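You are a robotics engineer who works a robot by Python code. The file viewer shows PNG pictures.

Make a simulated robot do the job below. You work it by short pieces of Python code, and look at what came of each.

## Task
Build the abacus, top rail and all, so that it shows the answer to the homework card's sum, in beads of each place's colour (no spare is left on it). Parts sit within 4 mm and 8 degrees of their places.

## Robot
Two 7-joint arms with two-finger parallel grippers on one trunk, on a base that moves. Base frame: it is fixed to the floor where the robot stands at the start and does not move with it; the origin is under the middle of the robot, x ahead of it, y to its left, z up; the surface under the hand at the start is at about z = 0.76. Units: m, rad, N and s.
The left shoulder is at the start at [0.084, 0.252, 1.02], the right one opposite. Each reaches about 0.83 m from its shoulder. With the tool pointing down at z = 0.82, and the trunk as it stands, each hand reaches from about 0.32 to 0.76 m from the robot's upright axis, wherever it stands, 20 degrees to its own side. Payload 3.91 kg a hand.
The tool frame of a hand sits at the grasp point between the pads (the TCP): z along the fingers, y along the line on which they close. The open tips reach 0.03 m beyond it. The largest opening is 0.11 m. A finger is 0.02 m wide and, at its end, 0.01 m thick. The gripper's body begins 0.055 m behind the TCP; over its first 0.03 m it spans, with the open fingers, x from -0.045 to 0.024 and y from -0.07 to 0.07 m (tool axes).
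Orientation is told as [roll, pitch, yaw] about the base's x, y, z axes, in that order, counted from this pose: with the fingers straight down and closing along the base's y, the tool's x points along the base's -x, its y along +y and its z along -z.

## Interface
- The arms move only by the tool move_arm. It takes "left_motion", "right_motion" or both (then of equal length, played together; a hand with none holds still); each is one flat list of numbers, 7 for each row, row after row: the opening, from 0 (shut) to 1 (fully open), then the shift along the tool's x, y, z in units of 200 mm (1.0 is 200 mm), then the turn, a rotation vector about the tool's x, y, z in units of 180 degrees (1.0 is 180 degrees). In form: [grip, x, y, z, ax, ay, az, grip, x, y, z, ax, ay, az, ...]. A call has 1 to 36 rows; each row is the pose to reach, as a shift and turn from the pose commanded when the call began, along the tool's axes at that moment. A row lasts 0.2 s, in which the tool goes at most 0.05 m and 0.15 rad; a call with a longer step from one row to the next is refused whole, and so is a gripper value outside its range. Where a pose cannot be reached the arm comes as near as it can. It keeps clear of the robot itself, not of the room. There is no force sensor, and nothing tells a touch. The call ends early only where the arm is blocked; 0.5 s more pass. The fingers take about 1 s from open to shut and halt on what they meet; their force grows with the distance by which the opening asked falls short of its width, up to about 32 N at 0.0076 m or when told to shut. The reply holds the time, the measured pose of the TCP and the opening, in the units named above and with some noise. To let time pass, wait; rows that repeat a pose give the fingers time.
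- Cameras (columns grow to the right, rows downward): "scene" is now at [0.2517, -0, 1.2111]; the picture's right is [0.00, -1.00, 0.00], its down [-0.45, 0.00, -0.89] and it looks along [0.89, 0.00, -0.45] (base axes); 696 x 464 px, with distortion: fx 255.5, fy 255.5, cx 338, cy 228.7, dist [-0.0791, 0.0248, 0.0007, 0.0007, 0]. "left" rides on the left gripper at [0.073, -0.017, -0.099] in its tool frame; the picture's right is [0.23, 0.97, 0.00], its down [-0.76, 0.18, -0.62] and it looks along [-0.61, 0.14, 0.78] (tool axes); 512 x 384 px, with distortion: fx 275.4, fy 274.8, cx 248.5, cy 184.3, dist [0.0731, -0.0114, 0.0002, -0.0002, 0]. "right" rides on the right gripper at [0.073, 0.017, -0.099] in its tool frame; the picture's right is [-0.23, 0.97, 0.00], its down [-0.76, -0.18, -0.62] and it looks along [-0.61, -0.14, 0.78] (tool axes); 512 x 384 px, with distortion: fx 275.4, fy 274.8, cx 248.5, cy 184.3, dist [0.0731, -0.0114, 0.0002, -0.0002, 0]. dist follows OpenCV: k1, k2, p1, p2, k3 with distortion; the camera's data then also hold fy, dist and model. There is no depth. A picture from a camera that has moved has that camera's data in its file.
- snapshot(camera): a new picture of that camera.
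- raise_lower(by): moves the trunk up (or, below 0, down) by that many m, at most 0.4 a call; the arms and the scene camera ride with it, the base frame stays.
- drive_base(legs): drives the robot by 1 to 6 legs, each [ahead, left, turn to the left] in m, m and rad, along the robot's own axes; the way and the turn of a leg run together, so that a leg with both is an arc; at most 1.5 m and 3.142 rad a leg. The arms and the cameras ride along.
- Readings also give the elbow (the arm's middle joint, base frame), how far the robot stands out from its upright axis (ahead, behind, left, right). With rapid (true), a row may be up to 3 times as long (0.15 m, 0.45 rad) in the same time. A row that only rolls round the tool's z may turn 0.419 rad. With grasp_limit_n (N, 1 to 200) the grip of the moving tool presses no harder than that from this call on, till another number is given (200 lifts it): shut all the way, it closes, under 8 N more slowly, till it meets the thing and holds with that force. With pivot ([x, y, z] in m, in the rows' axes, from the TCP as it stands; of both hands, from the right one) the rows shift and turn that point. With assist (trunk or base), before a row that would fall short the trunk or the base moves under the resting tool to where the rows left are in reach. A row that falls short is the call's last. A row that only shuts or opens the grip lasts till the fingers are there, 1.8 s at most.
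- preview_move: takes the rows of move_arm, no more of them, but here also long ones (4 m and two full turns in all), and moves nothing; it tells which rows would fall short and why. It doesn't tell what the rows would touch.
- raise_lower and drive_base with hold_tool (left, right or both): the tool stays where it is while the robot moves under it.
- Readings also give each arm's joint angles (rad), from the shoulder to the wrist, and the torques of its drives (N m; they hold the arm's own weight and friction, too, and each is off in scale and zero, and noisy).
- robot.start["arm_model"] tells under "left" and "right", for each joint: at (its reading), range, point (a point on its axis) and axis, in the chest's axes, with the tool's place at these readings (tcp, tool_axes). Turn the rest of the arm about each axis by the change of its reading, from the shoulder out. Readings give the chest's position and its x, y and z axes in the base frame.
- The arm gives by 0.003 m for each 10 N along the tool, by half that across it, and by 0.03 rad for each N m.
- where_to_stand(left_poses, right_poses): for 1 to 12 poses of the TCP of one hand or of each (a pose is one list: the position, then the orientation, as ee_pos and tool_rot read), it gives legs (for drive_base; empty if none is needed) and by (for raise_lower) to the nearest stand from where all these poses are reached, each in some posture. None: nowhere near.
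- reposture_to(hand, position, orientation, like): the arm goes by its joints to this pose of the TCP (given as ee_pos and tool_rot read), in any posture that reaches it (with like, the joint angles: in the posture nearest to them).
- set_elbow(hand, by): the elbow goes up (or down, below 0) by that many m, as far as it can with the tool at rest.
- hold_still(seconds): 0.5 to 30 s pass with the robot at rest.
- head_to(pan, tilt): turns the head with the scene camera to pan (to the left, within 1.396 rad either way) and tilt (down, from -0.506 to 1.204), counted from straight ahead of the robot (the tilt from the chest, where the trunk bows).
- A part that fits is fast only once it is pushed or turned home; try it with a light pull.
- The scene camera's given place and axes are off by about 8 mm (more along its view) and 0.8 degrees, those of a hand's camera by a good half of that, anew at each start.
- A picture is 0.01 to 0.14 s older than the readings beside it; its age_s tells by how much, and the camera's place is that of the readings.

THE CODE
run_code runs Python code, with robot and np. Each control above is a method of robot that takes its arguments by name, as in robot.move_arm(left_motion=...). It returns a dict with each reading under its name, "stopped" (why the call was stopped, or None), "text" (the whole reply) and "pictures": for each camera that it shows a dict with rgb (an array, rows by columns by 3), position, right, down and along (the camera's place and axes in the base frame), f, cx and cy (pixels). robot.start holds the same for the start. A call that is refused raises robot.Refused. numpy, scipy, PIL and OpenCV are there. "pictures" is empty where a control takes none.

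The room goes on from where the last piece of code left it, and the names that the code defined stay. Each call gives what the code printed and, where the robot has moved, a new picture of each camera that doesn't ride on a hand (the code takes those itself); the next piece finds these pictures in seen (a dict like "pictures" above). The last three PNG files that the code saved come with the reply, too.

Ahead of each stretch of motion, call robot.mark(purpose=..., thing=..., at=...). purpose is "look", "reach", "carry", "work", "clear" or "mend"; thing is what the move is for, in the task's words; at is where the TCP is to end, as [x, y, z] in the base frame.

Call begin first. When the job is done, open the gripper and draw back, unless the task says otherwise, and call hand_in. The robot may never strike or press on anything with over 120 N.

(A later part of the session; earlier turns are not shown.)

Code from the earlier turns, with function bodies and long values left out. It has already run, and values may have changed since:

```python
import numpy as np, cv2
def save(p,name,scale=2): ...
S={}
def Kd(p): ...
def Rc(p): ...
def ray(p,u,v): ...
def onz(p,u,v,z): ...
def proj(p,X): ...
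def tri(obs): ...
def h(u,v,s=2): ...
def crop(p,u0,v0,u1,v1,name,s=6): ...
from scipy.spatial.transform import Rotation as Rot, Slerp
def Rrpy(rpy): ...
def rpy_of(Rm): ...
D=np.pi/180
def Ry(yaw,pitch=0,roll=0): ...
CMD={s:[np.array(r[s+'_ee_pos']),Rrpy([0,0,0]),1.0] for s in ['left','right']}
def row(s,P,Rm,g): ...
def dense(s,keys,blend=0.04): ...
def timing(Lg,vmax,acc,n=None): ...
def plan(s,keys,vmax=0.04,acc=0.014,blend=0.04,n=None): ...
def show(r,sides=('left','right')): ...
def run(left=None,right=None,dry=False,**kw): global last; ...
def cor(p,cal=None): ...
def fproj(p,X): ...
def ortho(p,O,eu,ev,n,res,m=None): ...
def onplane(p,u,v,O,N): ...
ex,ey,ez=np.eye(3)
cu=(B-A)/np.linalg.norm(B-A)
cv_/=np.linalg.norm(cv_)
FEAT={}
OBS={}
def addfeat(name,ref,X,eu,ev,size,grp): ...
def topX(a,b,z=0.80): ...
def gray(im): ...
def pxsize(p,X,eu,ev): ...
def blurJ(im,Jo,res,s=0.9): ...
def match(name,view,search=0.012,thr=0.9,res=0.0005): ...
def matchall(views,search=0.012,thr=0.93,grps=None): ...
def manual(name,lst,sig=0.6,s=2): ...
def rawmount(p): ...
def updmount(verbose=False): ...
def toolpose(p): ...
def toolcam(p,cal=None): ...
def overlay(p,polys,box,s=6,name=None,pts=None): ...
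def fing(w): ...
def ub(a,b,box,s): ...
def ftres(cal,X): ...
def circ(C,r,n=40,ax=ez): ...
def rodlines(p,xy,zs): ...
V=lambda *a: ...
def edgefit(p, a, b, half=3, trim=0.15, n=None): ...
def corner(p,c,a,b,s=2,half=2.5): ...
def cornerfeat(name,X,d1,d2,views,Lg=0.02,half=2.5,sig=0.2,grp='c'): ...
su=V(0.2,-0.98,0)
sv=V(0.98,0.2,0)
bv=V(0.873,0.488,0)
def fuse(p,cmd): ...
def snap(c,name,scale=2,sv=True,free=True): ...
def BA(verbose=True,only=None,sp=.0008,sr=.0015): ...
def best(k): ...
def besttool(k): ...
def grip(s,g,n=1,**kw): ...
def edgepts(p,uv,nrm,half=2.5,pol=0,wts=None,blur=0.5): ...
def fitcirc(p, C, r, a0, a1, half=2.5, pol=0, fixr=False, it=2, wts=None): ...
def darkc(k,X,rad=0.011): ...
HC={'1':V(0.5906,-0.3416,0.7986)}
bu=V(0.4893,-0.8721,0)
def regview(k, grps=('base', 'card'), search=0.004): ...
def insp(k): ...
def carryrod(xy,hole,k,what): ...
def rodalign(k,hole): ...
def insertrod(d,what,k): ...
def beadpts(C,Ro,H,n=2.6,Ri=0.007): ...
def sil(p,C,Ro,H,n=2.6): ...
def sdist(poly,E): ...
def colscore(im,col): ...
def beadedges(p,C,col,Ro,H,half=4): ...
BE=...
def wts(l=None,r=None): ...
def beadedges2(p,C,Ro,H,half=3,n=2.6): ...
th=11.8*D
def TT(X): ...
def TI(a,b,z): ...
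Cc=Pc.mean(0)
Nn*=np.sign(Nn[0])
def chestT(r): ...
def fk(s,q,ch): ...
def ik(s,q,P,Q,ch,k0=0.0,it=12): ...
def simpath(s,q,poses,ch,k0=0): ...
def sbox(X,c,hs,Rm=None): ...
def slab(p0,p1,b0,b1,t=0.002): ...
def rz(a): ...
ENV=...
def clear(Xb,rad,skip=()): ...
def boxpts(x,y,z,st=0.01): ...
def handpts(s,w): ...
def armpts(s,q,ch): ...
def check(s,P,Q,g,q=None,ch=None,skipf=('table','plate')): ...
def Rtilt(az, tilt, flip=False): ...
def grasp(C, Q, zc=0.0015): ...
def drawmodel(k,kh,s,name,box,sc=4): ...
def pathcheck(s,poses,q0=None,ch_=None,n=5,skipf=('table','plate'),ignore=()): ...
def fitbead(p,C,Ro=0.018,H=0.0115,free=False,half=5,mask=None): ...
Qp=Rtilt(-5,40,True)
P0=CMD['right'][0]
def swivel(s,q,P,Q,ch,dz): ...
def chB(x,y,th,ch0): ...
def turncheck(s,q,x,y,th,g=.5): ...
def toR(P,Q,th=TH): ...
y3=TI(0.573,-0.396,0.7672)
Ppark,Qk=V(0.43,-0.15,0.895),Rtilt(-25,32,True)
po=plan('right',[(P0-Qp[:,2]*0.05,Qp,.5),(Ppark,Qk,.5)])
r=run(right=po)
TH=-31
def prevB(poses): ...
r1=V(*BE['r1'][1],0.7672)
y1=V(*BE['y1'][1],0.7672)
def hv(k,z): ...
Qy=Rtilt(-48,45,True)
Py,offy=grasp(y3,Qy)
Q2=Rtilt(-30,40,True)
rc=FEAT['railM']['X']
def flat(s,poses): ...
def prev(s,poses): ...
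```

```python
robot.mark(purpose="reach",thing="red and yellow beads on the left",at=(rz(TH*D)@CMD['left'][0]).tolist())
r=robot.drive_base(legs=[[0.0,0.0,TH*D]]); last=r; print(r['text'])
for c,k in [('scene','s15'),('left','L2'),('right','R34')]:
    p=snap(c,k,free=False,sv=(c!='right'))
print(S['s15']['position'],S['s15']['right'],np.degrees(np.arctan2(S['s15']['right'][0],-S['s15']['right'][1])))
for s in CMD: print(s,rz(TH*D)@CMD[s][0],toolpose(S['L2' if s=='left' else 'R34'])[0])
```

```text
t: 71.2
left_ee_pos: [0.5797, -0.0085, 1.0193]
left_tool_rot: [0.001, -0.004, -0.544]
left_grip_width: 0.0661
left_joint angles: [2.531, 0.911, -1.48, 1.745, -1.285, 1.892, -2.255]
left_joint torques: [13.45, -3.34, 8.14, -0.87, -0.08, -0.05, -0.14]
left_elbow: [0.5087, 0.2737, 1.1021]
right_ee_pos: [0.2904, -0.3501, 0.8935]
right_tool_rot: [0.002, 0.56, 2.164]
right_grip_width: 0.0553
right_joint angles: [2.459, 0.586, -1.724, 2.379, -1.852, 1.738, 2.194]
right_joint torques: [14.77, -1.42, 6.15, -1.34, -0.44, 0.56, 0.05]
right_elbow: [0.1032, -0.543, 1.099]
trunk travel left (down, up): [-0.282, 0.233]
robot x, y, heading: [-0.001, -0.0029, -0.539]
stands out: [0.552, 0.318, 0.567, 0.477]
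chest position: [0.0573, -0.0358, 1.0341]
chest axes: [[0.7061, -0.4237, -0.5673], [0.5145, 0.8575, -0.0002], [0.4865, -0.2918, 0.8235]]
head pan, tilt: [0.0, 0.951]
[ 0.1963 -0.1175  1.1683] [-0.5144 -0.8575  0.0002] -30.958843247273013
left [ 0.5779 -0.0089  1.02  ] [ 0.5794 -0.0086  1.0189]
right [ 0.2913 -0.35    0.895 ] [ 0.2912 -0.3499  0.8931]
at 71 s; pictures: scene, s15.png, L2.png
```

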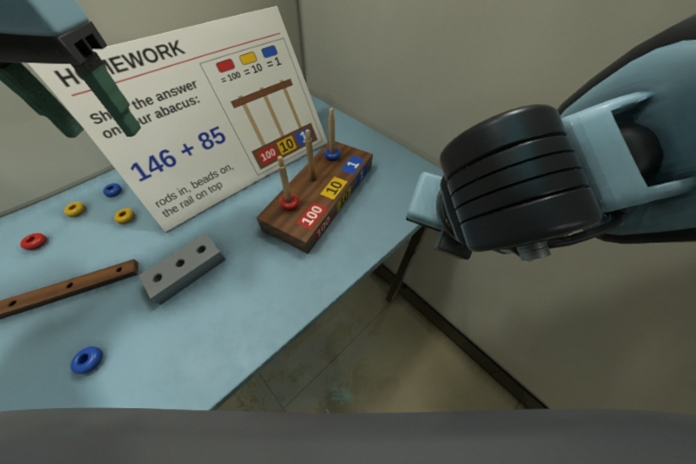

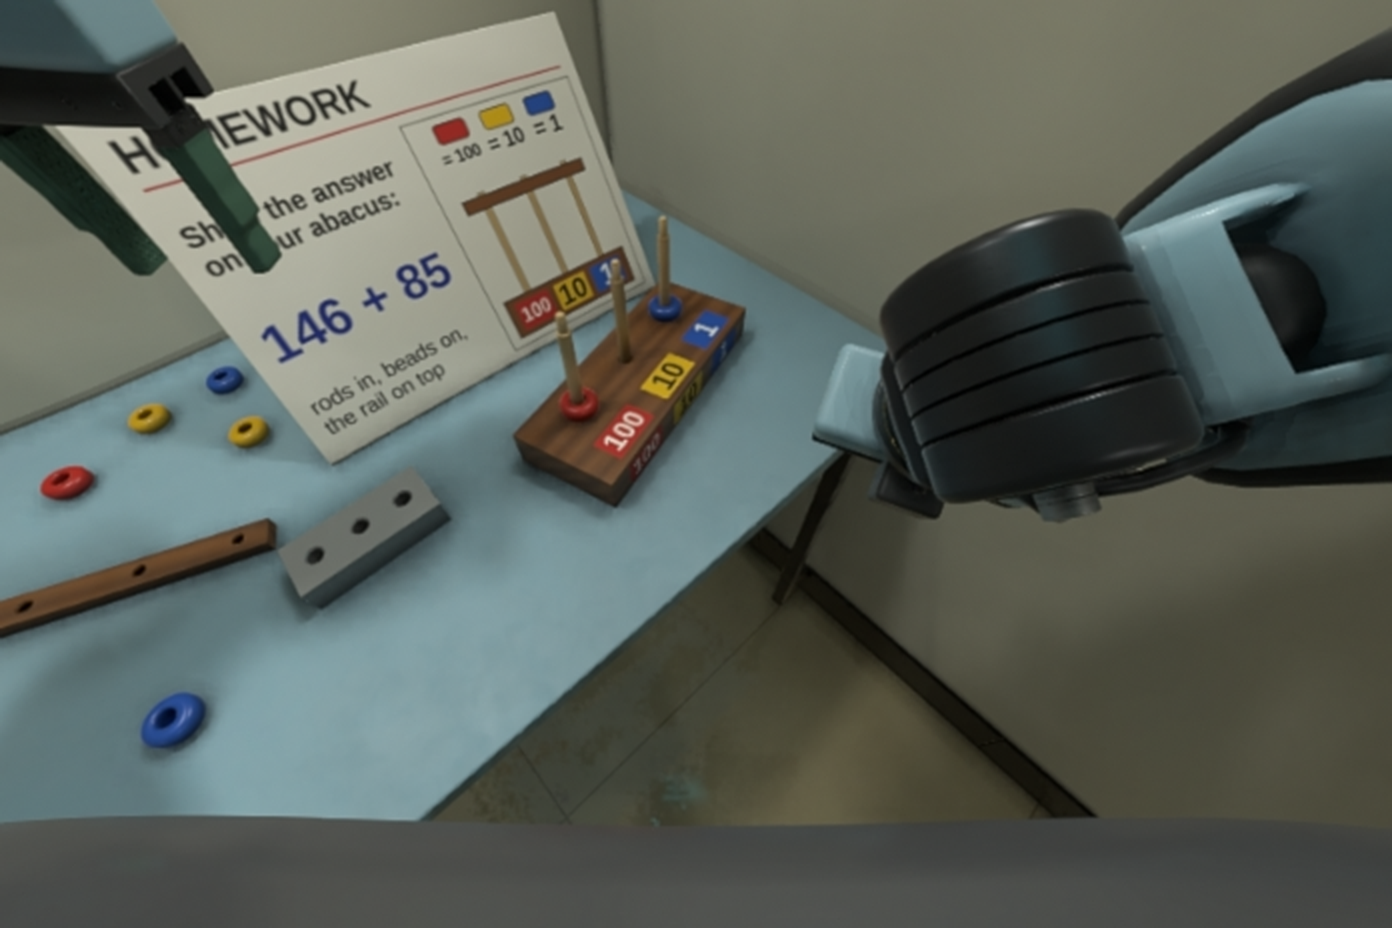

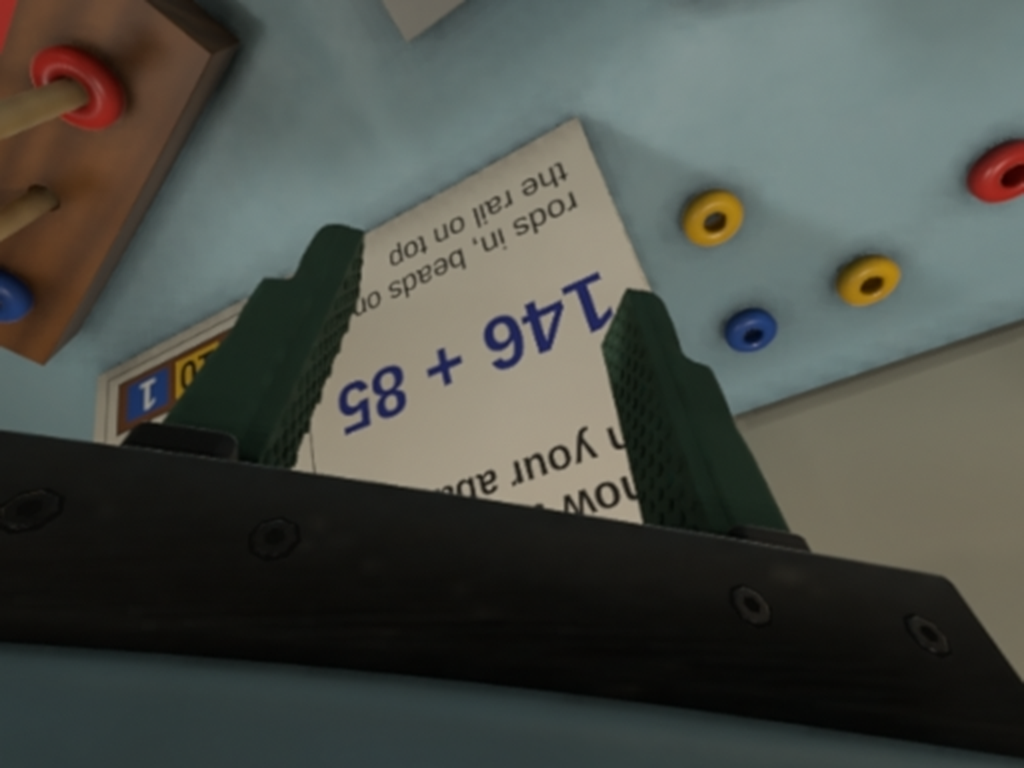

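```python
for s in CMD: CMD[s]=[rz(-30.99*D)@CMD[s][0]+V(0.0003,0.0002,0),rz(-30.99*D)@CMD[s][1],CMD[s][2]]
cu2=np.cross(Nn,ez); cu2/=np.linalg.norm(cu2); cu2*=np.sign(cu2@cu); cv2_=np.cross(Nn,cu2); cv2_*=np.sign(cv2_@cv_)
for n,F in FEAT.items():
    if F['grp']=='card':
        F['eu'],F['ev']=cu2,cv2_; F['X']=onplane(cor(S['scene']),*F['uv'],Cc,Nn)
matchall(['scene','scene2','s3','s4','s5','s15','left','L2','right','R1','R2','R4','R14','R18','R24','R30'],search=0.004,thr=0.96,grps=('card',))
matchall(['s15','R30','R33','L2'],search=0.004,thr=0.96,grps=('base','rail'))
for n in ['h1','h10','h100']:
    for v in ['s15','R30','R33','L2']: OBS.pop((n,v),None)
def basecorners(views,half=2.5,tol=1.5):
    # corners of the labels and of the base's top face, where both edges are found
    for n,(d1,d2,Lg) in BC.items():
        for v in views:
            p=best(v); X=FEAT[n]['X']; u=fproj(p,[X,X+d1*Lg,X+d2*Lg]); Hh,W=p['rgb'].shape[:2]
            OBS.pop((n,v),None)
            if (u<3).any() or (u[:,0]>W-4).any() or (u[:,1]>Hh-4).any(): continue
            t=np.linspace(0,1,7)[:,None]; g=np.r_[u[0]+t*(u[1]-u[0]),u[0]+t*(u[2]-u[0])]
            ins=fproj(p,[X+(d1+d2)*.003,X+d1*Lg*.8+d2*.003,X+d2*Lg*.8+d1*.003]); col=np.array([p['rgb'][int(round(b)),int(round(a))] for a,b in np.clip(ins,0,[W-1,Hh-1])],float)
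            if n.startswith('lab'):
                c={'lab1':'b','lab10':'y','lab100':'r'}[n.split('_')[0]]
                if (colscore(col,c)/(col.sum(1)+20)).min()<{'b':.15,'y':.25,'r':.33}[c]: continue
            try:
                c=corner(p,*u,s=1,half=half); u2=u+(c-u[0]); c=corner(p,*u2,s=1,half=1.2)
            except Exception: continue
            if np.linalg.norm(c-u[0])<tol+half: OBS[(n,v)]=(*c,0.25)
BC={}
dirs=[(bv,bu),(-bv,bu),(-bv,-bu),(bv,-bu)]
for k,sh in [('1',0),('10',-0.08),('100',-0.16)]:
    for i in range(4):
        n='lab%s_%d'%(k,i)
        if n not in FEAT: FEAT[n]=dict(ref=None,X=FEAT['lab1_%d'%i]['X']+bu*sh,grp='base')
        BC[n]=(*dirs[i],0.022)
basecorners(['right','s3','s5','s15','R4','R14','R18','R24','R30','R33'])
cornerfeat('stA',FEAT['stA']['X'],-su,sv,['s15','R33'],Lg=.018,half=3); cornerfeat('stB',FEAT['stB']['X'],-su,-sv,['s15','R33','R30','L2'],Lg=0.018,half=3)
for k in ['s15','L2']: S[k]['sp']=0.0015
BA(only=['h100','h10','h1','railR','railM','railL','lab1_0','lab1_1','lab100_0','lab100_1','stA','stB'])
```

```text
scene [2.7 4.6 4.8] [ 0.08 -0.14  0.1 ] +- [0.7 0.8 0.8] [0.09 0.07 0.08]
left [ 2.3 -2.3  3.4] [-0.18 -0.25 -0.42] +- [0.5 0.6 0.9] [0.14 0.11 0.11]
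right [ 1.4  3.5 14.1] [-0.16  0.25  0.17] +- [0.3 0.3 0.6] [0.08 0.07 0.08]
L1 6 rms 0.26 off [ 0.1  0.3 -0.1] [-0.03 -0.   -0.02] []
L2 14 rms 0.05 off [ 0.5  0.2 -0.7] [ 0.   -0.01 -0.03] []
R1 16 rms 0.15 off [-0.3 -0.5  0.1] [ 0.03  0.04 -0.01] []
R14 11 rms 0.09 off [0.1 0.4 0.1] [-0.03 -0.01 -0.04] []
R18 9 rms 0.1 off [-0.   0.6 -0.4] [-0.03 -0.01  0.  ] []
R2 9 rms 0.24 off [ 0.2  0.  -0.3] [-0.02  0.02 -0.03] []
R24 8 rms 0.09 off [0.2 0.2 0.5] [-0.01 -0.02  0.12] []
R30 18 rms 0.07 off [0.4 1.1 0. ] [0.   0.01 0.04] []
R33 5 rms 0.25 off [0.2 0.5 0.2] [-0.01 -0.02  0.06] [('stA', [0.0, -0.7])]
R4 7 rms 0.13 off [-0.1  0.1 -0.1] [-0.02 -0.03 -0.02] []
R5 6 rms 0.08 off [ 0.1 -0.1  0.2] [ 0.02  0.03 -0.1 ] []
left 14 rms 0.21 off [ 0.1 -0.1  0.2] [0.01 0.01 0.02] []
right 25 rms 0.08 off [0.1 0.2 0.5] [-0.01  0.02 -0.01] []
s15 39 rms 0.34 off [-0.1  0.3 -0.9] [-0.  0. -0.] [('lab100_0', [2.6, 1.1])]
s3 41 rms 0.19 off [0.1 0.1 0.1] [-0.01 -0.01  0.01] []
s4 32 rms 0.15 off [-0.1 -0.4 -0.2] [ 0. -0. -0.] []
s5 42 rms 0.14 off [ 0.1 -0.3 -0.1] [ 0.01 -0.01 -0.01] [('lab1_3', [-0.8, 0.1])]
scene 30 rms 0.06 off [-0.   0.4  0.4] [-0.01  0.02  0.  ] []
scene2 31 rms 0.05 off [0.  0.2 0.2] [0.01 0.   0.01] []
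h100 [ 0.5119 -0.2015  0.7992] [0.4 0.4 0.8]
h10 [ 0.5508 -0.2709  0.7992] [0.5 0.4 0.8]
h1 [ 0.5897 -0.3402  0.7992] [0.6 0.5 0.8]
railR [0.5586 0.1159 0.7729] [0.9 0.6 1.2]
railM [0.5699 0.1948 0.773 ] [1.  0.7 1.2]
railL [0.5808 0.2747 0.773 ] [1.1 0.9 1.2]
stA [ 0.4893 -0.0561  0.7876] [0.4 0.4 0.8]
stB [ 0.5414 -0.0441  0.7885] [0.4 0.4 0.8]
lab1_0 [ 0.5207 -0.3489  0.7992] [0.4 0.5 0.8]
lab1_1 [ 0.547  -0.3339  0.7992] [0.4 0.5 0.8]
lab100_0 [ 0.4418 -0.2095  0.7993] [0.4 0.4 0.8]
lab100_1 [ 0.468  -0.1947  0.7992] [0.4 0.3 0.8]
at 71 s; pictures: none, as the robot has not moved
```

```python
OBS.pop(('lab100_0','s15'),None)
ZB=0.7992; ZT=0.7602; ZBEAD=ZT+0.0075
for k,v,a,b in [('1','R4',459,446),('1','R5',404,482),('10','R14',411,455),('100','R18',378,450)]: print(k,onz(best(v),*ub(a,b,(225,50),20),ZB))
HC={'1':V(0.5912,-0.3411,ZB),'10':V(0.5519,-0.2714,ZB),'100':V(0.5125,-0.2018,ZB)}
for b in ['r1','y1','y2','b3']:
    print(b,[(k,fitbead(best(k),V(*BE[b][1],ZBEAD),half=3)[0][:2]) for k in ['L2','left','L1'] if not (k=='L1' and b in('y2','b3')) and not (k=='left' and b=='b3') and not (k=='L2' and b=='r1')])
r1=V(0.7215,0.2662,ZBEAD)
po=plan('left',[(V(0.68,0.22,0.96),Ry(40),0.55),(r1+V(0,0,0.11),Ry(70),0.52),(r1+V(0,0,0.062),Ry(70),0.52)],blend=[0.08,0.03])
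pathcheck('left',po)
robot.mark(purpose="reach",thing="second red bead",at=(r1+V(0,0,.025)).tolist())
r=run(left=po)
p=snap('left','L3'); p=best('L3'); P,Q=besttool('L3')
C,Ro,H,rms,E=fitbead(p,r1,free=True); print(P,C,Ro,rms,Q.T@(C-P))
```

```text
1 [ 0.5909 -0.341   0.7992]
1 [ 0.591  -0.3408  0.7992]
10 [ 0.5516 -0.2714  0.7992]
100 [ 0.5122 -0.2017  0.7992]
r1 [('left', array([0.7217, 0.2659])), ('L1', array([0.7204, 0.2656]))]
y1 [('L2', array([0.6956, 0.1013])), ('left', array([0.6957, 0.1013])), ('L1', array([0.6951, 0.1014]))]
y2 [('L2', array([0.776 , 0.1977])), ('left', array([0.7757, 0.1977]))]
b3 [('L2', array([0.7961, 0.1215]))]
18 rows; ik err 0.0 q end [ 2.29  1.39 -1.72  1.4  -1.54  1.54 -1.37] limit margin [0.44 1.18 0.85 0.76 1.31 0.11 0.76] max dq 0.08
    [(57, 'body', 'card', 7), (59, 'fing', 'card', 6), (68, 'body', 'fwall', 15), (79, 'wrist', 'fwall', 15), (95, 'fing', 'fwall', 15)]
t 75.2 stopped None
left [0.7249 0.2665 0.8295] err mm [ 3.4  0.3 -0.2] rot [-0.23  0.11 69.84] w 0.0581 q [2.246, 1.379, -1.667, 1.386, -1.552, 1.546, -1.374] tq [10.12, -2.83, 8.21, 0.16, -0.06, -0.05, -0.17]
left joints allow a turn about the tool's z of: [1.571, -4.363] | trunk travel left (down, up): [-0.282, 0.233] | robot x, y, heading: [-0.001, -0.0029, -0.539] | chest position: [0.0572, -0.036, 1.034]
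[0.724  0.2663 0.8297] [0.7208 0.2666 0.7677] 0.01766740540913457 0.10044046227997683 [0.0007 0.0033 0.062 ]
at 75 s; pictures: scene, L3.png
```

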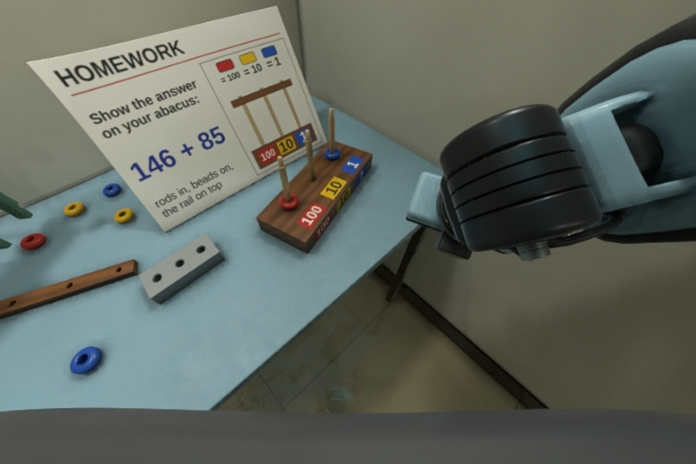

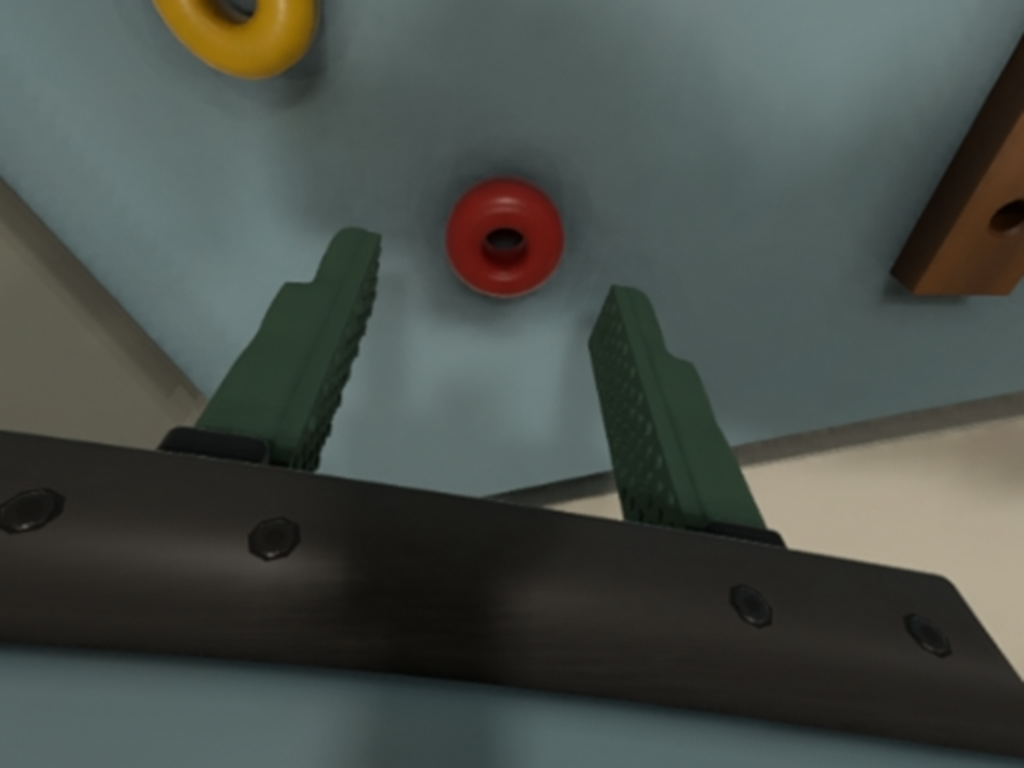

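```python
HC={'1':V(0.591,-0.3409,ZB),'10':V(0.5516,-0.2713,ZB),'100':V(0.5122,-0.2017,ZB)}
def resync(k,w=1.0):
    s=S[k]['cam']; Ps,Qs=S[k]['src']; Pm=np.mean(Ps[:2],0); Qm=Rot.from_matrix(Qs[:2]).mean().as_matrix()
    print('resync',np.round((Pm-CMD[s][0])*1e3,1),np.round(Rot.from_matrix(Qm@CMD[s][1].T).as_rotvec()/D,2))
    CMD[s][0]=CMD[s][0]+w*(Pm-CMD[s][0]); CMD[s][1]=Rot.from_rotvec(w*Rot.from_matrix(Qm@CMD[s][1].T).as_rotvec()).as_matrix()@CMD[s][1]
    fuse(S[k],CMD[s][:2])
resync('L3',0.9); p=best('L3'); P,Q=besttool('L3'); C=fitbead(p,r1,free=True)[0]; print(P,C)
T=V(C[0],C[1],ZT+0.033)
robot.mark(purpose="reach",thing="second red bead",at=T.tolist())
r=run(left=plan('left',[(T+V(0,0,.018),Ry(70),0.48),(T,Ry(70),0.48)],vmax=0.02,acc=0.008,blend=0.01))
p=snap('left','L4',sv=False); P,Q=besttool('L4'); C2,Ro,H,rms,E=fitbead(best('L4'),C,free=True); print(P,C2,Ro,rms,Q.T@(C2-P))
overlay(best('L4'),[(fproj(toolcam(S['L4']),f),(255,255,0)) for f in fing(r['left_grip_width'])],(150,80,340,230),5,'a.png',pts=[(e,(255,255,255)) for e in E]);
```

```text
resync [ 3.7  0.1 -0. ] [-0.15 -0.17 -0.05]
[0.7251 0.2663 0.8297] [0.7219 0.2666 0.7677]
t 76.5 stopped None
left [0.7192 0.2662 0.7927] err mm [-2.7 -0.4 -0.5] rot [-0.23  0.11 69.84] w 0.0527 q [2.171, 1.386, -1.686, 1.401, -1.55, 1.45, -1.367] tq [9.96, -0.86, 8.38, 0.75, -0.11, -0.01, -0.11]
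left joints allow a turn about the tool's z of: [1.571, -4.363] | trunk travel left (down, up): [-0.282, 0.233] | robot x, y, heading: [-0.001, -0.0029, -0.539] | chest position: [0.0572, -0.036, 1.034]
[0.7204 0.2667 0.7928] [0.7213 0.2662 0.7677] 0.017738305014122765 0.19944369703625853 [ 0.0001 -0.0009  0.0251]
at 77 s; pictures: scene, a.png
```

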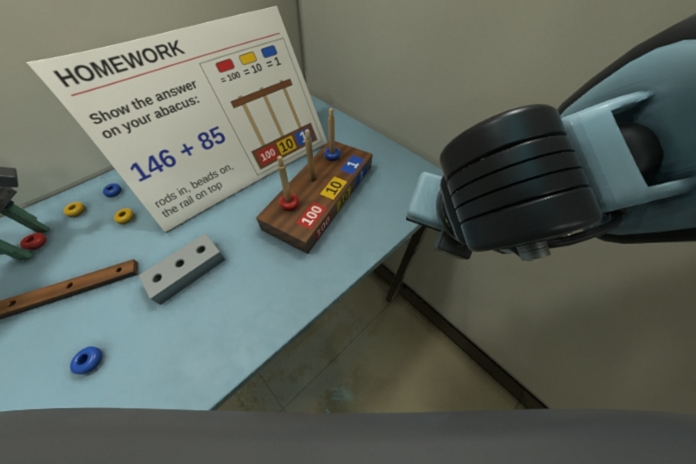

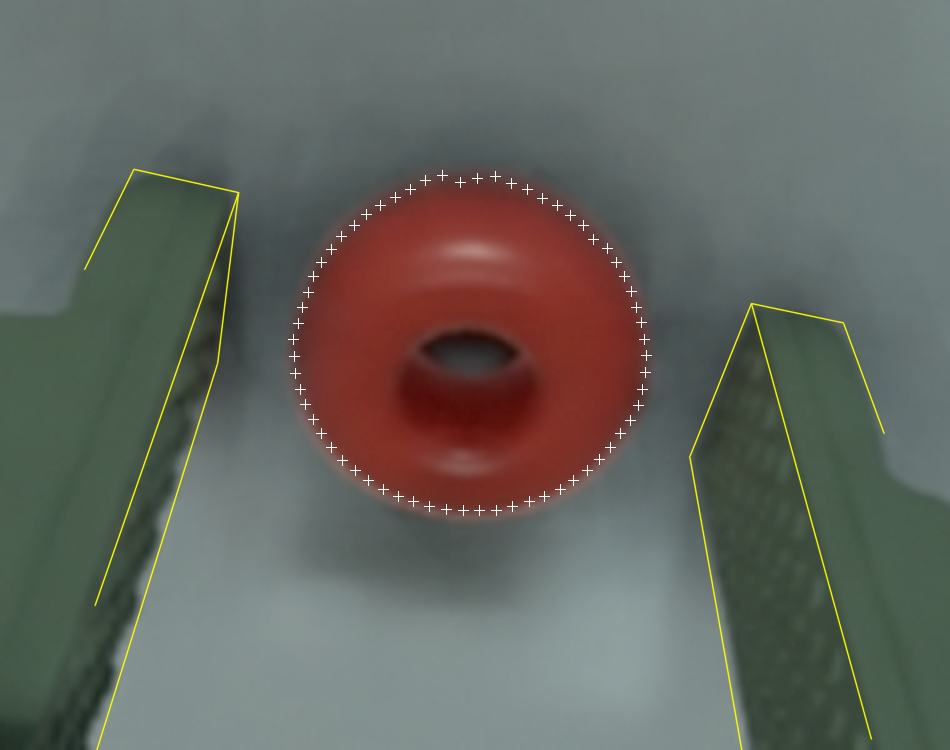

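```python
resync('L4',0.6)
Hh=hv('100',0.99)
robot.mark(purpose="carry",thing="second red bead",at=Hh.tolist())
r=grip('left',0.0,grasp_limit_n=15)
assert 0.033<r['left_grip_width']<0.0365
P0=CMD['left'][0]
po=plan('left',[(P0+V(0,0,0.07),Ry(70),0),(V(0.58,0.06,0.99),Ry(98),0),(Hh,Ry(119.3),0)],blend=[0.04,0.08])
pathcheck('left',[(a,b,.32) for a,b,c in po])
r=run(left=po)
p=snap('left','L5'); snap('scene','s16',sv=False)
basecorners(['L5']); regview('L5'); p=best('L5'); P,Q=besttool('L5')
C,Ro,H,rms,E=fitbead(p,P+Q@V(0,0,.025)); print(P,C,rms,Q.T@(C-P),'to axis',np.round((HC['100']-C)*1e3,1)); po_=sil(p,C,Ro,H)
zs=[(.910,.0025),(.892,.006)]
overlay(p,[(np.r_[po_,po_[:1]],(255,255,255))]+[(a,(0,255,0)) for a,b in rodlines(p,HC['100'],zs)],(190,30,300,200),6,'b.png');
```

```text
resync [-2.3  0.1 -0.6] [-0.2  -0.14 -0.04]
t 78.0 stopped None
left [0.7191 0.266  0.7926] err mm [-1.4 -0.7 -0.2] rot [-0.34 -0.17 69.9 ] w 0.0349 q [2.169, 1.388, -1.686, 1.407, -1.559, 1.449, -1.361] tq [10.19, -0.93, 8.51, 0.52, -0.13, 0.01, -0.1]
left joints allow a turn about the tool's z of: [1.571, -4.363] | trunk travel left (down, up): [-0.282, 0.233] | robot x, y, heading: [-0.001, -0.0029, -0.539] | chest position: [0.0572, -0.036, 1.034]
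19 rows; ik err 0.0 q end [ 2.48  0.39 -1.54  1.49 -1.29  1.74  0.61] limit margin [0.48 0.8  0.89 0.64 1.3  0.15 1.63] max dq 0.18
    [(51, 'fing', 'rod100', 16), (57, 'cam', 'card', 5), (64, 'body', 'card', 7), (69, 'body', 'fwall', 0), (69, 'fing', 'card', 8)]
t 82.2 stopped None
left [ 0.5112 -0.2031  0.9868] err mm [-1.  -1.4 -3.2] rot [ -0.17  -0.4  119.29] w 0.0349 q [2.505, 0.386, -1.588, 1.485, -1.269, 1.71, 0.597] tq [17.67, -0.52, 8.53, -0.96, -0.16, -0.06, -0.16]
left joints allow a turn about the tool's z of: [3.491, -2.618] | trunk travel left (down, up): [-0.282, 0.233] | robot x, y, heading: [-0.001, -0.0029, -0.539] | chest position: [0.057, -0.0343, 1.0366]
L5 n 14 off [ 0.2 -0.1 -0.3] [-0.05 -0.1   0.09] rms 0.46
[ 0.5118 -0.2025  0.9886] [ 0.5116 -0.2026  0.9636] 0.39786008453228305 [0.0002 0.0003 0.025 ] to axis [   0.6    0.9 -164.4]
at 82 s; pictures: scene, L5.png, b.png
```

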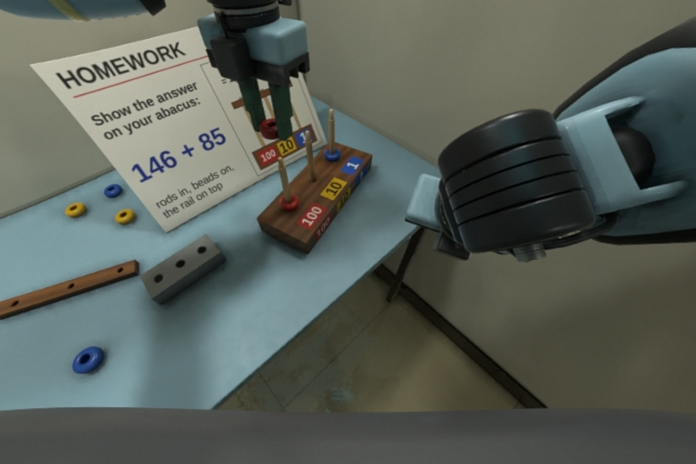

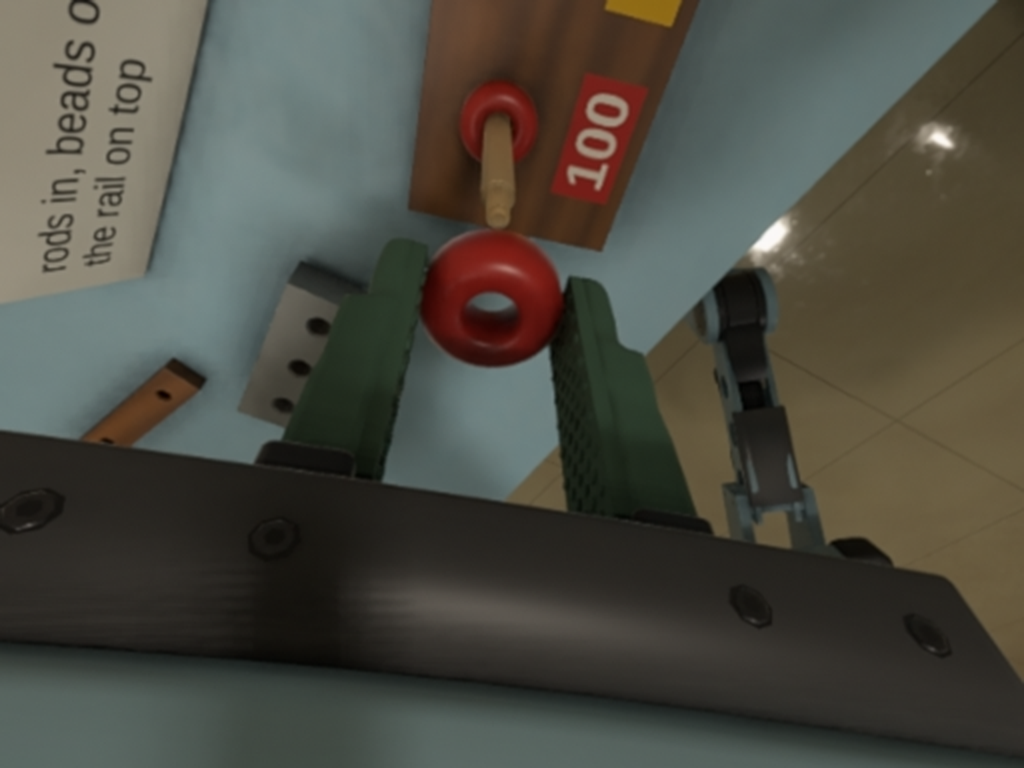

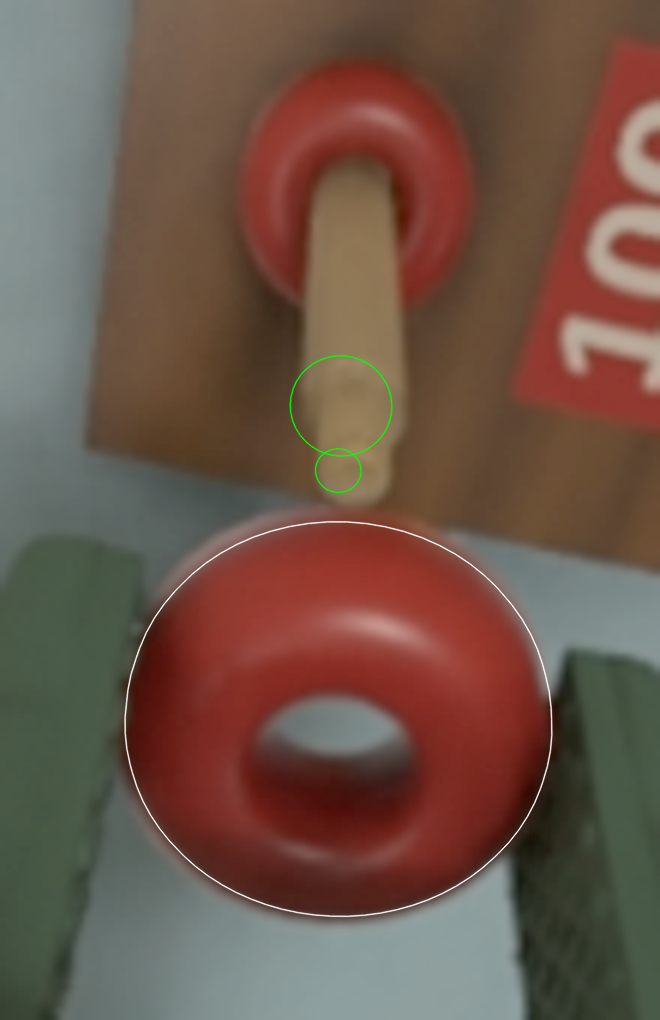

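```python
tip=onz(p,*ub(355,480,(190,30),6),0.910); print(tip)
P0=CMD['left'][0]; d1=(tip*0.7+HC['100']*0.3-C); d2=(tip*0.3+HC['100']*0.7-C)
T=V(P0[0]+d2[0],P0[1]+d2[1],0.8655)
po=plan('left',[(V(P0[0]+d1[0],P0[1]+d1[1],0.96),Ry(119.3),0),(V(P0[0]+d1[0],P0[1]+d1[1],0.91),Ry(119.3),0),(T,Ry(119.3),0)],vmax=0.016,acc=0.008)
pathcheck('left',[(a,b,.32) for a,b,c in po])
robot.mark(purpose="carry",thing="second red bead",at=T.tolist())
r=run(left=po)
p=snap('left','L6'); snap('scene','s17',sv=False); crop(S['s17'],230,80,400,260,'a.png',6)
```

```text
[ 0.5101 -0.2022  0.91  ]
10 rows; ik err 0.0 q end [ 2.33  0.43 -1.69  1.61 -1.43  1.51  0.65] limit margin [0.47 0.79 0.87 0.91 1.43 0.31 2.35] max dq 0.03
    [(11, 'body', 'rod100', 9), (11, 'fing', 'rod100', 4), (37, 'fing', 'base', 9), (40, 'cam', 'rod10', 9), (41, 'flange', 'rod100', 9)]
t 84.7 stopped None
left [ 0.5123 -0.2028  0.8637] err mm [ 0.2 -1.9 -1.8] rot [ -0.11  -0.34 119.06] w 0.0349 q [2.334, 0.419, -1.698, 1.6, -1.424, 1.511, 0.646] tq [17.31, -1.08, 8.54, -0.35, -0.17, -0.04, -0.08]
left joints allow a turn about the tool's z of: [3.665, -2.618] | trunk travel left (down, up): [-0.282, 0.233] | robot x, y, heading: [-0.001, -0.0029, -0.539] | chest position: [0.058, -0.0346, 1.0331]
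at 85 s; pictures: scene, L6.png, a.png
```

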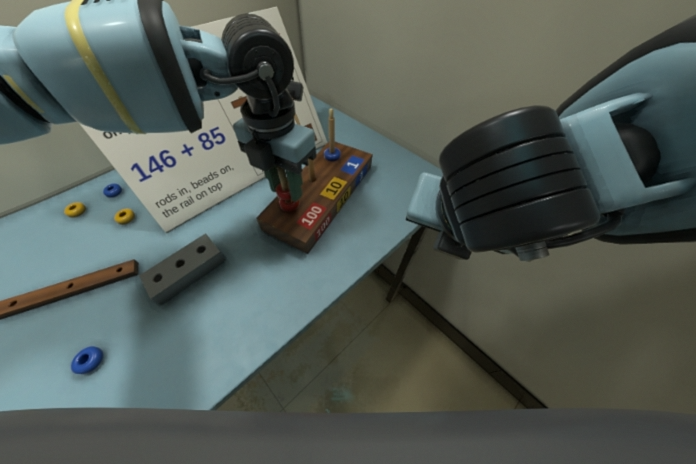

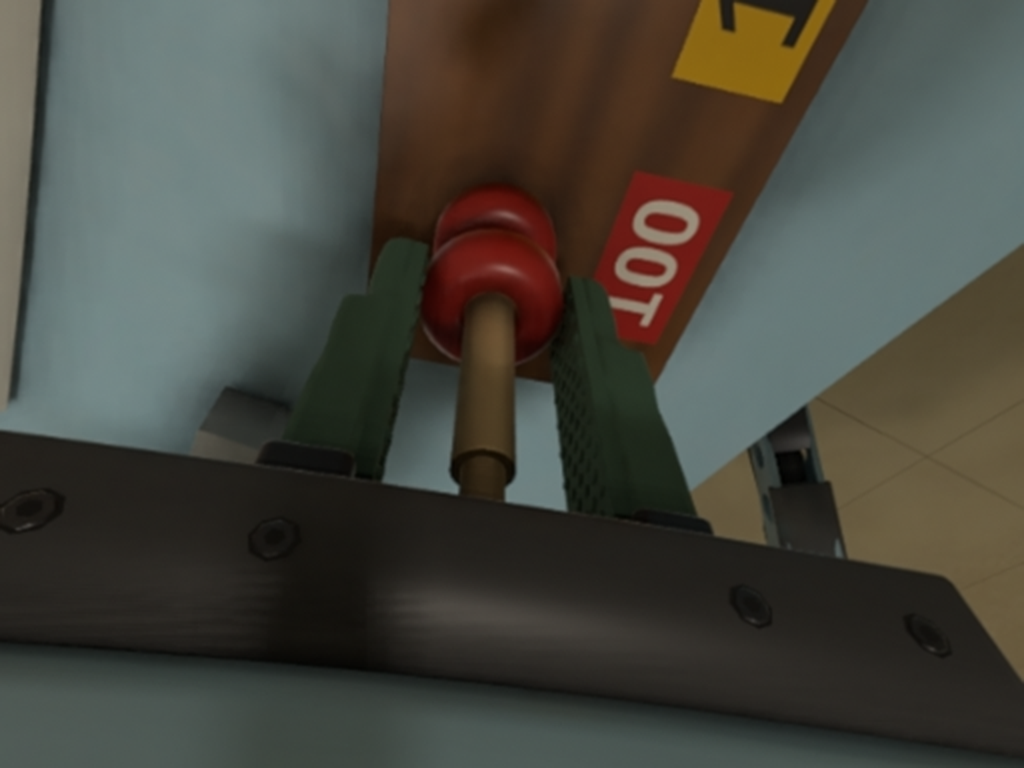

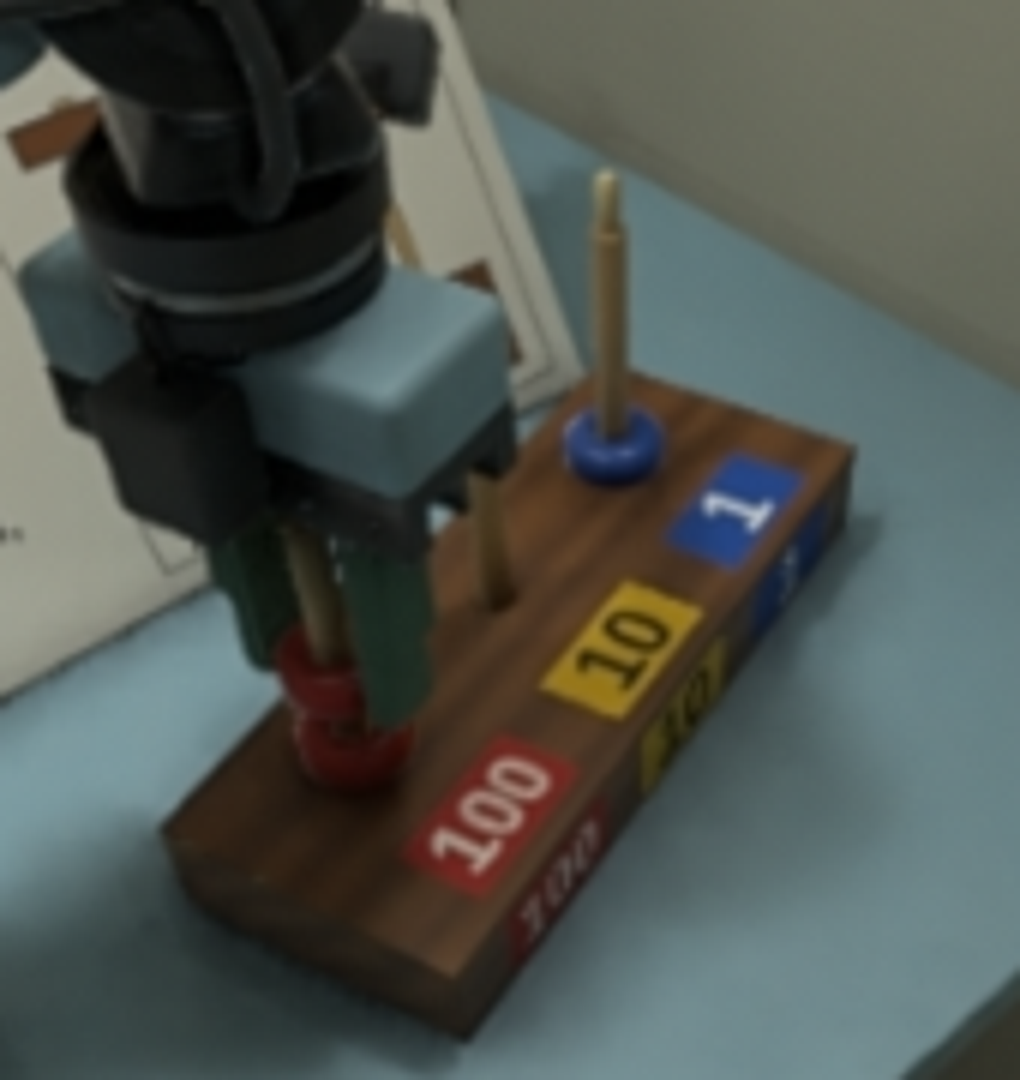

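```python
ENV['b3']=(TT(V(0.796,0.1215,ZBEAD)),V(.018,.018,.008),None)
ENV['rail']=(TT(FEAT['railM']['X']-V(0,0,.006)),V(.014,.1,.0065),rz(-8.1*D-th))
y1=V(0.6955,0.1014,ZBEAD); y2=V(0.776,0.1977,ZBEAD); chL=chestT(last); qL=np.array(last['left_joint angles'])
def reachq(P,Q,q=None,via=None):
    q=np.array(qL if q is None else q); P0_,Q0_,_,_=fk('left',q,chL); sl=Slerp([0,1],Rot.from_matrix([Q0_,Q]))
    for t in np.linspace(0,1,12)[1:]: q,e=ik('left',q,P0_*(1-t)+t*P+V(0,0,.1)*np.sin(np.pi*t),sl(t).as_matrix(),chL,it=20)
    return q,e
print('y1')
for tilt in [0,10,15,20,25]:
    for az in [-100,-78,-55,-30,-10]:
        Q=Rtilt(az,tilt,True); P,off=grasp(y1,Q); q,e=reachq(P,Q); print(tilt,az,round(e,3),check('left',P,Q,.48,q,chL)[:3])
print('y2')
for az in [-100,-80,-60,-30]:
    Q=Rtilt(az,0,True); P,off=grasp(y2,Q); q,e=reachq(P,Q); print(az,round(e,3),np.round(q,2),check('left',P,Q,.48,q,chL)[:3])
print('rod 10: lowest bead height with 7 mm of room')
for tilt in [0,15,25,35,45]:
    for az in [-120,-90,-60,-30,-10,10,29]:
        Q=Rtilt(az,tilt,True); off=grasp(y2,Q)[1]; q=qL; zl=None
        for z in np.arange(0.93,0.805,-0.005):
            P=hv('10',z)-Q@off
            q,e=reachq(P,Q) if zl is None else ik('left',q,P,Q,chL)
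            c=[x for x in check('left',P,Q,.45,q,chL) if not (x[1]=='fing' and x[2] in('rod10','base'))][0]
            if c[0]<7 or e>1e-3: break
            zl=z
        print(tilt,az,None if zl is None else round(zl,3),c,round(e,3),np.round(q[4:],2))
```

```text
y1
0 -100 0.0 [(-15, 'cam', 'card'), (6, 'wrist', 'card'), (11, 'flange', 'card')]
0 -78 0.0 [(5, 'cam', 'card'), (6, 'wrist', 'card'), (11, 'flange', 'card')]
0 -55 0.0 [(5, 'body', 'card'), (6, 'wrist', 'card'), (11, 'flange', 'card')]
code41:51: RuntimeWarning: invalid value encountered in arccos
  t=np.arccos(-Q[2,2]); sx=np.sign(-Q[2,0]) if t>1e-3 else 0; hgt=C[2]-ZT-zc
numpy/linalg/_linalg.py:2431: RuntimeWarning: invalid value encountered in det
  r = _umath_linalg.det(a, signature=signature)
Traceback (most recent call last):
  File "code62", line 12, in <module>
    Q=Rtilt(az,tilt,True); P,off=grasp(y1,Q); q,e=reachq(P,Q); print(tilt,az,round(e,3),check('left',P,Q,.48,q,chL)[:3])
                                                  ~~~~~~^^^^^
  File "code62", line 7, in reachq
    for t in np.linspace(0,1,12)[1:]: q,e=ik('left',q,P0_*(1-t)+t*P+V(0,0,.1)*np.sin(np.pi*t),sl(t).as_matrix(),chL,it=20)
                                          ~~^^^^^^^^^^^^^^^^^^^^^^^^^^^^^^^^^^^^^^^^^^^^^^^^^^^^^^^^^^^^^^^^^^^^^^^^^^^^^^
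  File "code40", line 14, in ik
    p,Rm,pts,axs=fk(s,q,ch); e=np.r_[P-p,Rot.from_matrix(Q@Rm.T).as_rotvec()]
                                         ~~~~~~~~~~~~~~~^^^^^^^^
numpy.linalg.LinAlgError: SVD did not converge
at 85 s; pictures: none, as the robot has not moved
```

```python
def grasp(C,Q,zc=0.002):
    t=np.arccos(np.clip(-Q[2,2],-1,1)); sx=np.sign(-Q[2,0]) if t>1e-3 else 0; hgt=C[2]-ZT-zc
    best_=None
    for x in np.arange(0,0.0071,0.0005):
        z=0.03-(hgt-(0.01-x)*np.sin(t))/np.cos(t); m=min(0.03-z,(0.01-x))
        if best_ is None or m>best_[0]+1e-9: best_=(m,V(sx*x,0,z))
    return C-Q@best_[1],best_[1]
print('y1')
for tilt in [10,15,20,25]:
    for az in [-78,-55,-30,-10]:
        Q=Rtilt(az,tilt,True); P,off=grasp(y1,Q); q,e=reachq(P,Q); print(tilt,az,round(e,3),check('left',P,Q,.48,q,chL)[:3])
print('y2')
for az in [-100,-80,-60,-30]:
    Q=Rtilt(az,0,True); P,off=grasp(y2,Q); q,e=reachq(P,Q); print(az,round(e,3),np.round(q,2),check('left',P,Q,.48,q,chL)[:3])
print('rod 10: lowest bead height with 7 mm of room')
for tilt in [0,15,25,35,45]:
    for az in [-120,-90,-60,-30,-10,10,29]:
        Q=Rtilt(az,tilt,True); off=grasp(y2,Q)[1]; q=qL; zl=None
        for z in np.arange(0.93,0.805,-0.005):
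            P=hv('10',z)-Q@off
            q,e=reachq(P,Q) if zl is None else ik('left',q,P,Q,chL)
            c=[x for x in check('left',P,Q,.45,q,chL) if not (x[1]=='fing' and x[2] in('rod10','base'))][0]
            if c[0]<7 or e>1e-3: break
            zl=z
        print(tilt,az,None if zl is None else round(zl,3),c,round(e,3),np.round(q[4:],2))
```

```text
y1
10 -78 0.0 [(5, 'cam', 'card'), (33, 'flange', 'card'), (34, 'wrist', 'card')]
10 -55 0.0 [(14, 'body', 'card'), (24, 'cam', 'card'), (30, 'flange', 'card')]
10 -30 0.0 [(0, 'body', 'card'), (23, 'fing', 'card'), (25, 'flange', 'card')]
10 -10 0.0 [(-1, 'body', 'card'), (18, 'flange', 'card'), (21, 'fing', 'card')]
15 -78 0.0 [(3, 'cam', 'card'), (39, 'fing', 'b3'), (43, 'body', 'card')]
15 -55 0.0 [(19, 'cam', 'card'), (20, 'body', 'card'), (35, 'fing', 'card')]
15 -30 0.0 [(4, 'body', 'card'), (23, 'fing', 'card'), (33, 'flange', 'card')]
15 -10 0.0 [(-1, 'body', 'card'), (20, 'fing', 'card'), (24, 'flange', 'card')]
20 -78 0.0 [(6, 'cam', 'card'), (39, 'fing', 'b3'), (50, 'body', 'card')]
20 -55 0.0 [(20, 'cam', 'card'), (27, 'body', 'card'), (39, 'fing', 'card')]
20 -30 0.0 [(8, 'body', 'card'), (25, 'fing', 'card'), (34, 'cam', 'card')]
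20 -10 0.0 [(0, 'body', 'card'), (20, 'fing', 'card'), (30, 'flange', 'card')]
25 -78 0.0 [(14, 'cam', 'card'), (39, 'fing', 'b3'), (53, 'fing', 'card')]
25 -55 0.0 [(24, 'cam', 'card'), (33, 'body', 'card'), (41, 'fing', 'card')]
25 -30 0.0 [(11, 'body', 'card'), (28, 'fing', 'card'), (35, 'cam', 'card')]
25 -10 0.0 [(1, 'body', 'card'), (20, 'fing', 'card'), (37, 'flange', 'card')]
y2
-100 0.0 [ 2.19  1.11 -1.74  1.11 -1.49  1.44 -1.21] [(31, 'body', 'fwall'), (38, 'fing', 'b3'), (40, 'wrist', 'fwall')]
-80 0.0 [ 2.2   1.11 -1.75  1.11 -1.49  1.44 -0.86] [(40, 'wrist', 'fwall'), (42, 'body', 'fwall'), (49, 'fing', 'b3')]
-60 0.0 [ 2.21  1.11 -1.77  1.11 -1.48  1.43 -0.51] [(38, 'cam', 'fwall'), (39, 'body', 'fwall'), (40, 'wrist', 'fwall')]
-30 0.0 [ 2.22  1.11 -1.79  1.11 -1.47  1.42  0.01] [(10, 'cam', 'fwall'), (23, 'fing', 'b3'), (40, 'wrist', 'fwall')]
rod 10: lowest bead height with 7 mm of room
0 -120 0.84 (5, 'body', 'rod10') 0.0 [-1.47  1.56 -0.58]
0 -90 0.84 (5, 'body', 'rod10') 0.0 [-1.44  1.54 -0.06]
0 -60 0.84 (5, 'body', 'rod10') 0.0 [-1.42  1.52  0.46]
0 -30 0.84 (5, 'body', 'rod10') 0.0 [-1.38  1.5   0.98]
0 -10 0.84 (5, 'body', 'rod10') 0.0 [-1.36  1.48  1.33]
0 10 0.84 (5, 'body', 'rod10') 0.0 [-1.34  1.47  1.67]
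0 29 0.84 (5, 'body', 'rod10') 0.0 [-1.31  1.45  2.  ]
15 -120 0.845 (6, 'body', 'rod100') 0.0 [-1.41  1.41 -0.61]
15 -90 0.845 (5, 'body', 'rod100') 0.0 [-1.5   1.32  0.01]
15 -60 0.835 (3, 'body', 'rod10') 0.0 [-1.6   1.29  0.63]
15 -30 0.845 (5, 'body', 'rod100') 0.0 [-1.61  1.35  1.2 ]
15 -10 0.85 (5, 'body', 'rod100') 0.0 [-1.58  1.41  1.53]
15 10 0.835 (3, 'body', 'rod10') 0.0 [-1.54  1.46  1.85]
15 29 0.835 (3, 'body', 'rod10') 0.0 [-1.47  1.51  2.12]
25 -120 0.845 (5, 'body', 'rod100') 0.0 [-1.37  1.31 -0.67]
25 -90 0.86 (2, 'body', 'rod100') 0.0 [-1.54  1.18  0.04]
25 -60 0.855 (5, 'body', 'rod100') 0.0 [-1.74  1.18  0.75]
25 -30 0.86 (2, 'body', 'rod100') 0.0 [-1.78  1.31  1.35]
25 -10 0.855 (5, 'body', 'rod100') 0.0 [-1.74  1.41  1.68]
25 10 0.83 (4, 'body', 'rod10') 0.0 [-1.68  1.48  1.98]
25 29 0.83 (4, 'body', 'rod10') 0.0 [-1.58  1.57  2.2 ]
35 -120 0.845 (5, 'body', 'rod100') 0.0 [-1.3   1.21 -0.74]
35 -90 0.87 (4, 'body', 'rod100') 0.0 [-1.59  1.02  0.05]
35 -60 0.875 (4, 'body', 'rod100') 0.0 [-1.91  1.09  0.87]
35 -30 0.87 (5, 'body', 'rod100') 0.0 [-1.98  1.3   1.51]
35 -10 0.855 (2, 'body', 'rod100') 0.0 [-1.91  1.43  1.84]
35 10 0.81 (9, 'body', 'rod100') 0.0 [-1.83  1.52  2.11]
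35 29 0.81 (16, 'body', 'rod10') 0.0 [-1.68  1.63  2.28]
45 -120 0.845 (6, 'body', 'rod100') 0.0 [-1.22  1.13 -0.84]
45 -90 0.88 (6, 'body', 'rod100') 0.0 [-1.64  0.86  0.06]
45 -60 0.89 (6, 'body', 'rod100') 0.0 [-2.12  1.01  1.01]
45 -30 0.88 (6, 'body', 'rod100') 0.0 [-2.19  1.33  1.66]
45 -10 0.86 (5, 'body', 'rod100') 0.0 [-2.08  1.49  1.97]
45 10 0.81 (12, 'body', 'rod100') 0.0 [-1.94  1.59  2.21]
45 29 0.81 (29, 'fing', 'rod1') 0.0 [-1.76  1.71  2.32]
at 85 s; pictures: none, as the robot has not moved
```

```python
basecorners(['L6']); regview('L6')
Q1=Rtilt(-57,16,True); P1,off1=grasp(y1,Q1); print(P1,off1)
P0=CMD['left'][0]
robot.mark(purpose="clear",thing="second red bead",at=[P0[0],P0[1],0.965])
r=grip('left',0.48); snap('left','L7',sv=False)
po=plan('left',[(V(P0[0],P0[1],0.985),Ry(119.3),.48),(V(0.57,0.02,0.96),Rtilt(-58,10,True),.5),(P1-Q1[:,2]*0.10+V(-.01,0.01,0),Q1,.5),(P1-Q1[:,2]*0.042,Q1,.5)],blend=[0.025,0.07,0.035])
pathcheck('left',po,n=7)
robot.mark(purpose="reach",thing="first yellow bead",at=P1.tolist())
r=run(left=po)
p=snap('left','L8'); snap('scene','s18',sv=False); crop(S['s18'],230,80,400,260,'a.png',6)
p=best('L8'); P,Q=besttool('L8'); C,Ro,H,rms,E=fitbead(p,y1,free=True); print(P,C,Ro,rms,Q.T@(C-P))
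```

```text
L6 n 3 off [ 0.4 -0.3  0.2] [ 0.01 -0.    0.01] rms 0.7
[0.6945 0.1029 0.7938] [-0.0055  0.      0.0256]
t 85.2 stopped None
left [ 0.5123 -0.2028  0.8636] err mm [ 0.2 -1.9 -1.9] rot [ -0.17  -0.34 119.23] w 0.0529 q [2.334, 0.419, -1.698, 1.6, -1.424, 1.511, 0.646] tq [17.11, -0.78, 8.7, -0.48, -0.12, 0.04, -0.16]
left joints allow a turn about the tool's z of: [3.665, -2.618] | trunk travel left (down, up): [-0.282, 0.233] | robot x, y, heading: [-0.001, -0.0029, -0.539] | chest position: [0.058, -0.0346, 1.0331]
17 rows; ik err 0.0 q end [ 2.28  1.33 -1.71  1.74 -1.54  1.25 -0.05] limit margin [0.45 0.81 0.86 0.52 1.32 0.33 2.35] max dq 0.13
    [(7, 'cam', 'card', 16), (18, 'body', 'rod100', 0), (20, 'fing', 'rod100', 0), (36, 'fing', 'card', 16), (40, 'body', 'card', 16), (44, 'fing', 'base', 0), (47, 'cam', 'rod10', 0)]
t 89.1 stopped None
left [0.6883 0.112  0.8341] err mm [ 0.1 -0.6 -0.1] rot [ -0.06  15.87 122.96] w 0.0551 q [2.211, 1.326, -1.642, 1.737, -1.553, 1.262, -0.047] tq [10.68, -1.95, 9.05, 0.2, -0.16, -0.29, -0.09]
left joints allow a turn about the tool's z of: [2.967, -2.967] | trunk travel left (down, up): [-0.282, 0.233] | robot x, y, heading: [-0.001, -0.0029, -0.539] | chest position: [0.0576, -0.0343, 1.0363]
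[0.6886 0.1118 0.8337] [0.6956 0.1014 0.7677] 0.01862280412592791 0.6705785001316684 [-0.0059 -0.0002  0.0669]
at 89 s; pictures: scene, L8.png, a.png
```

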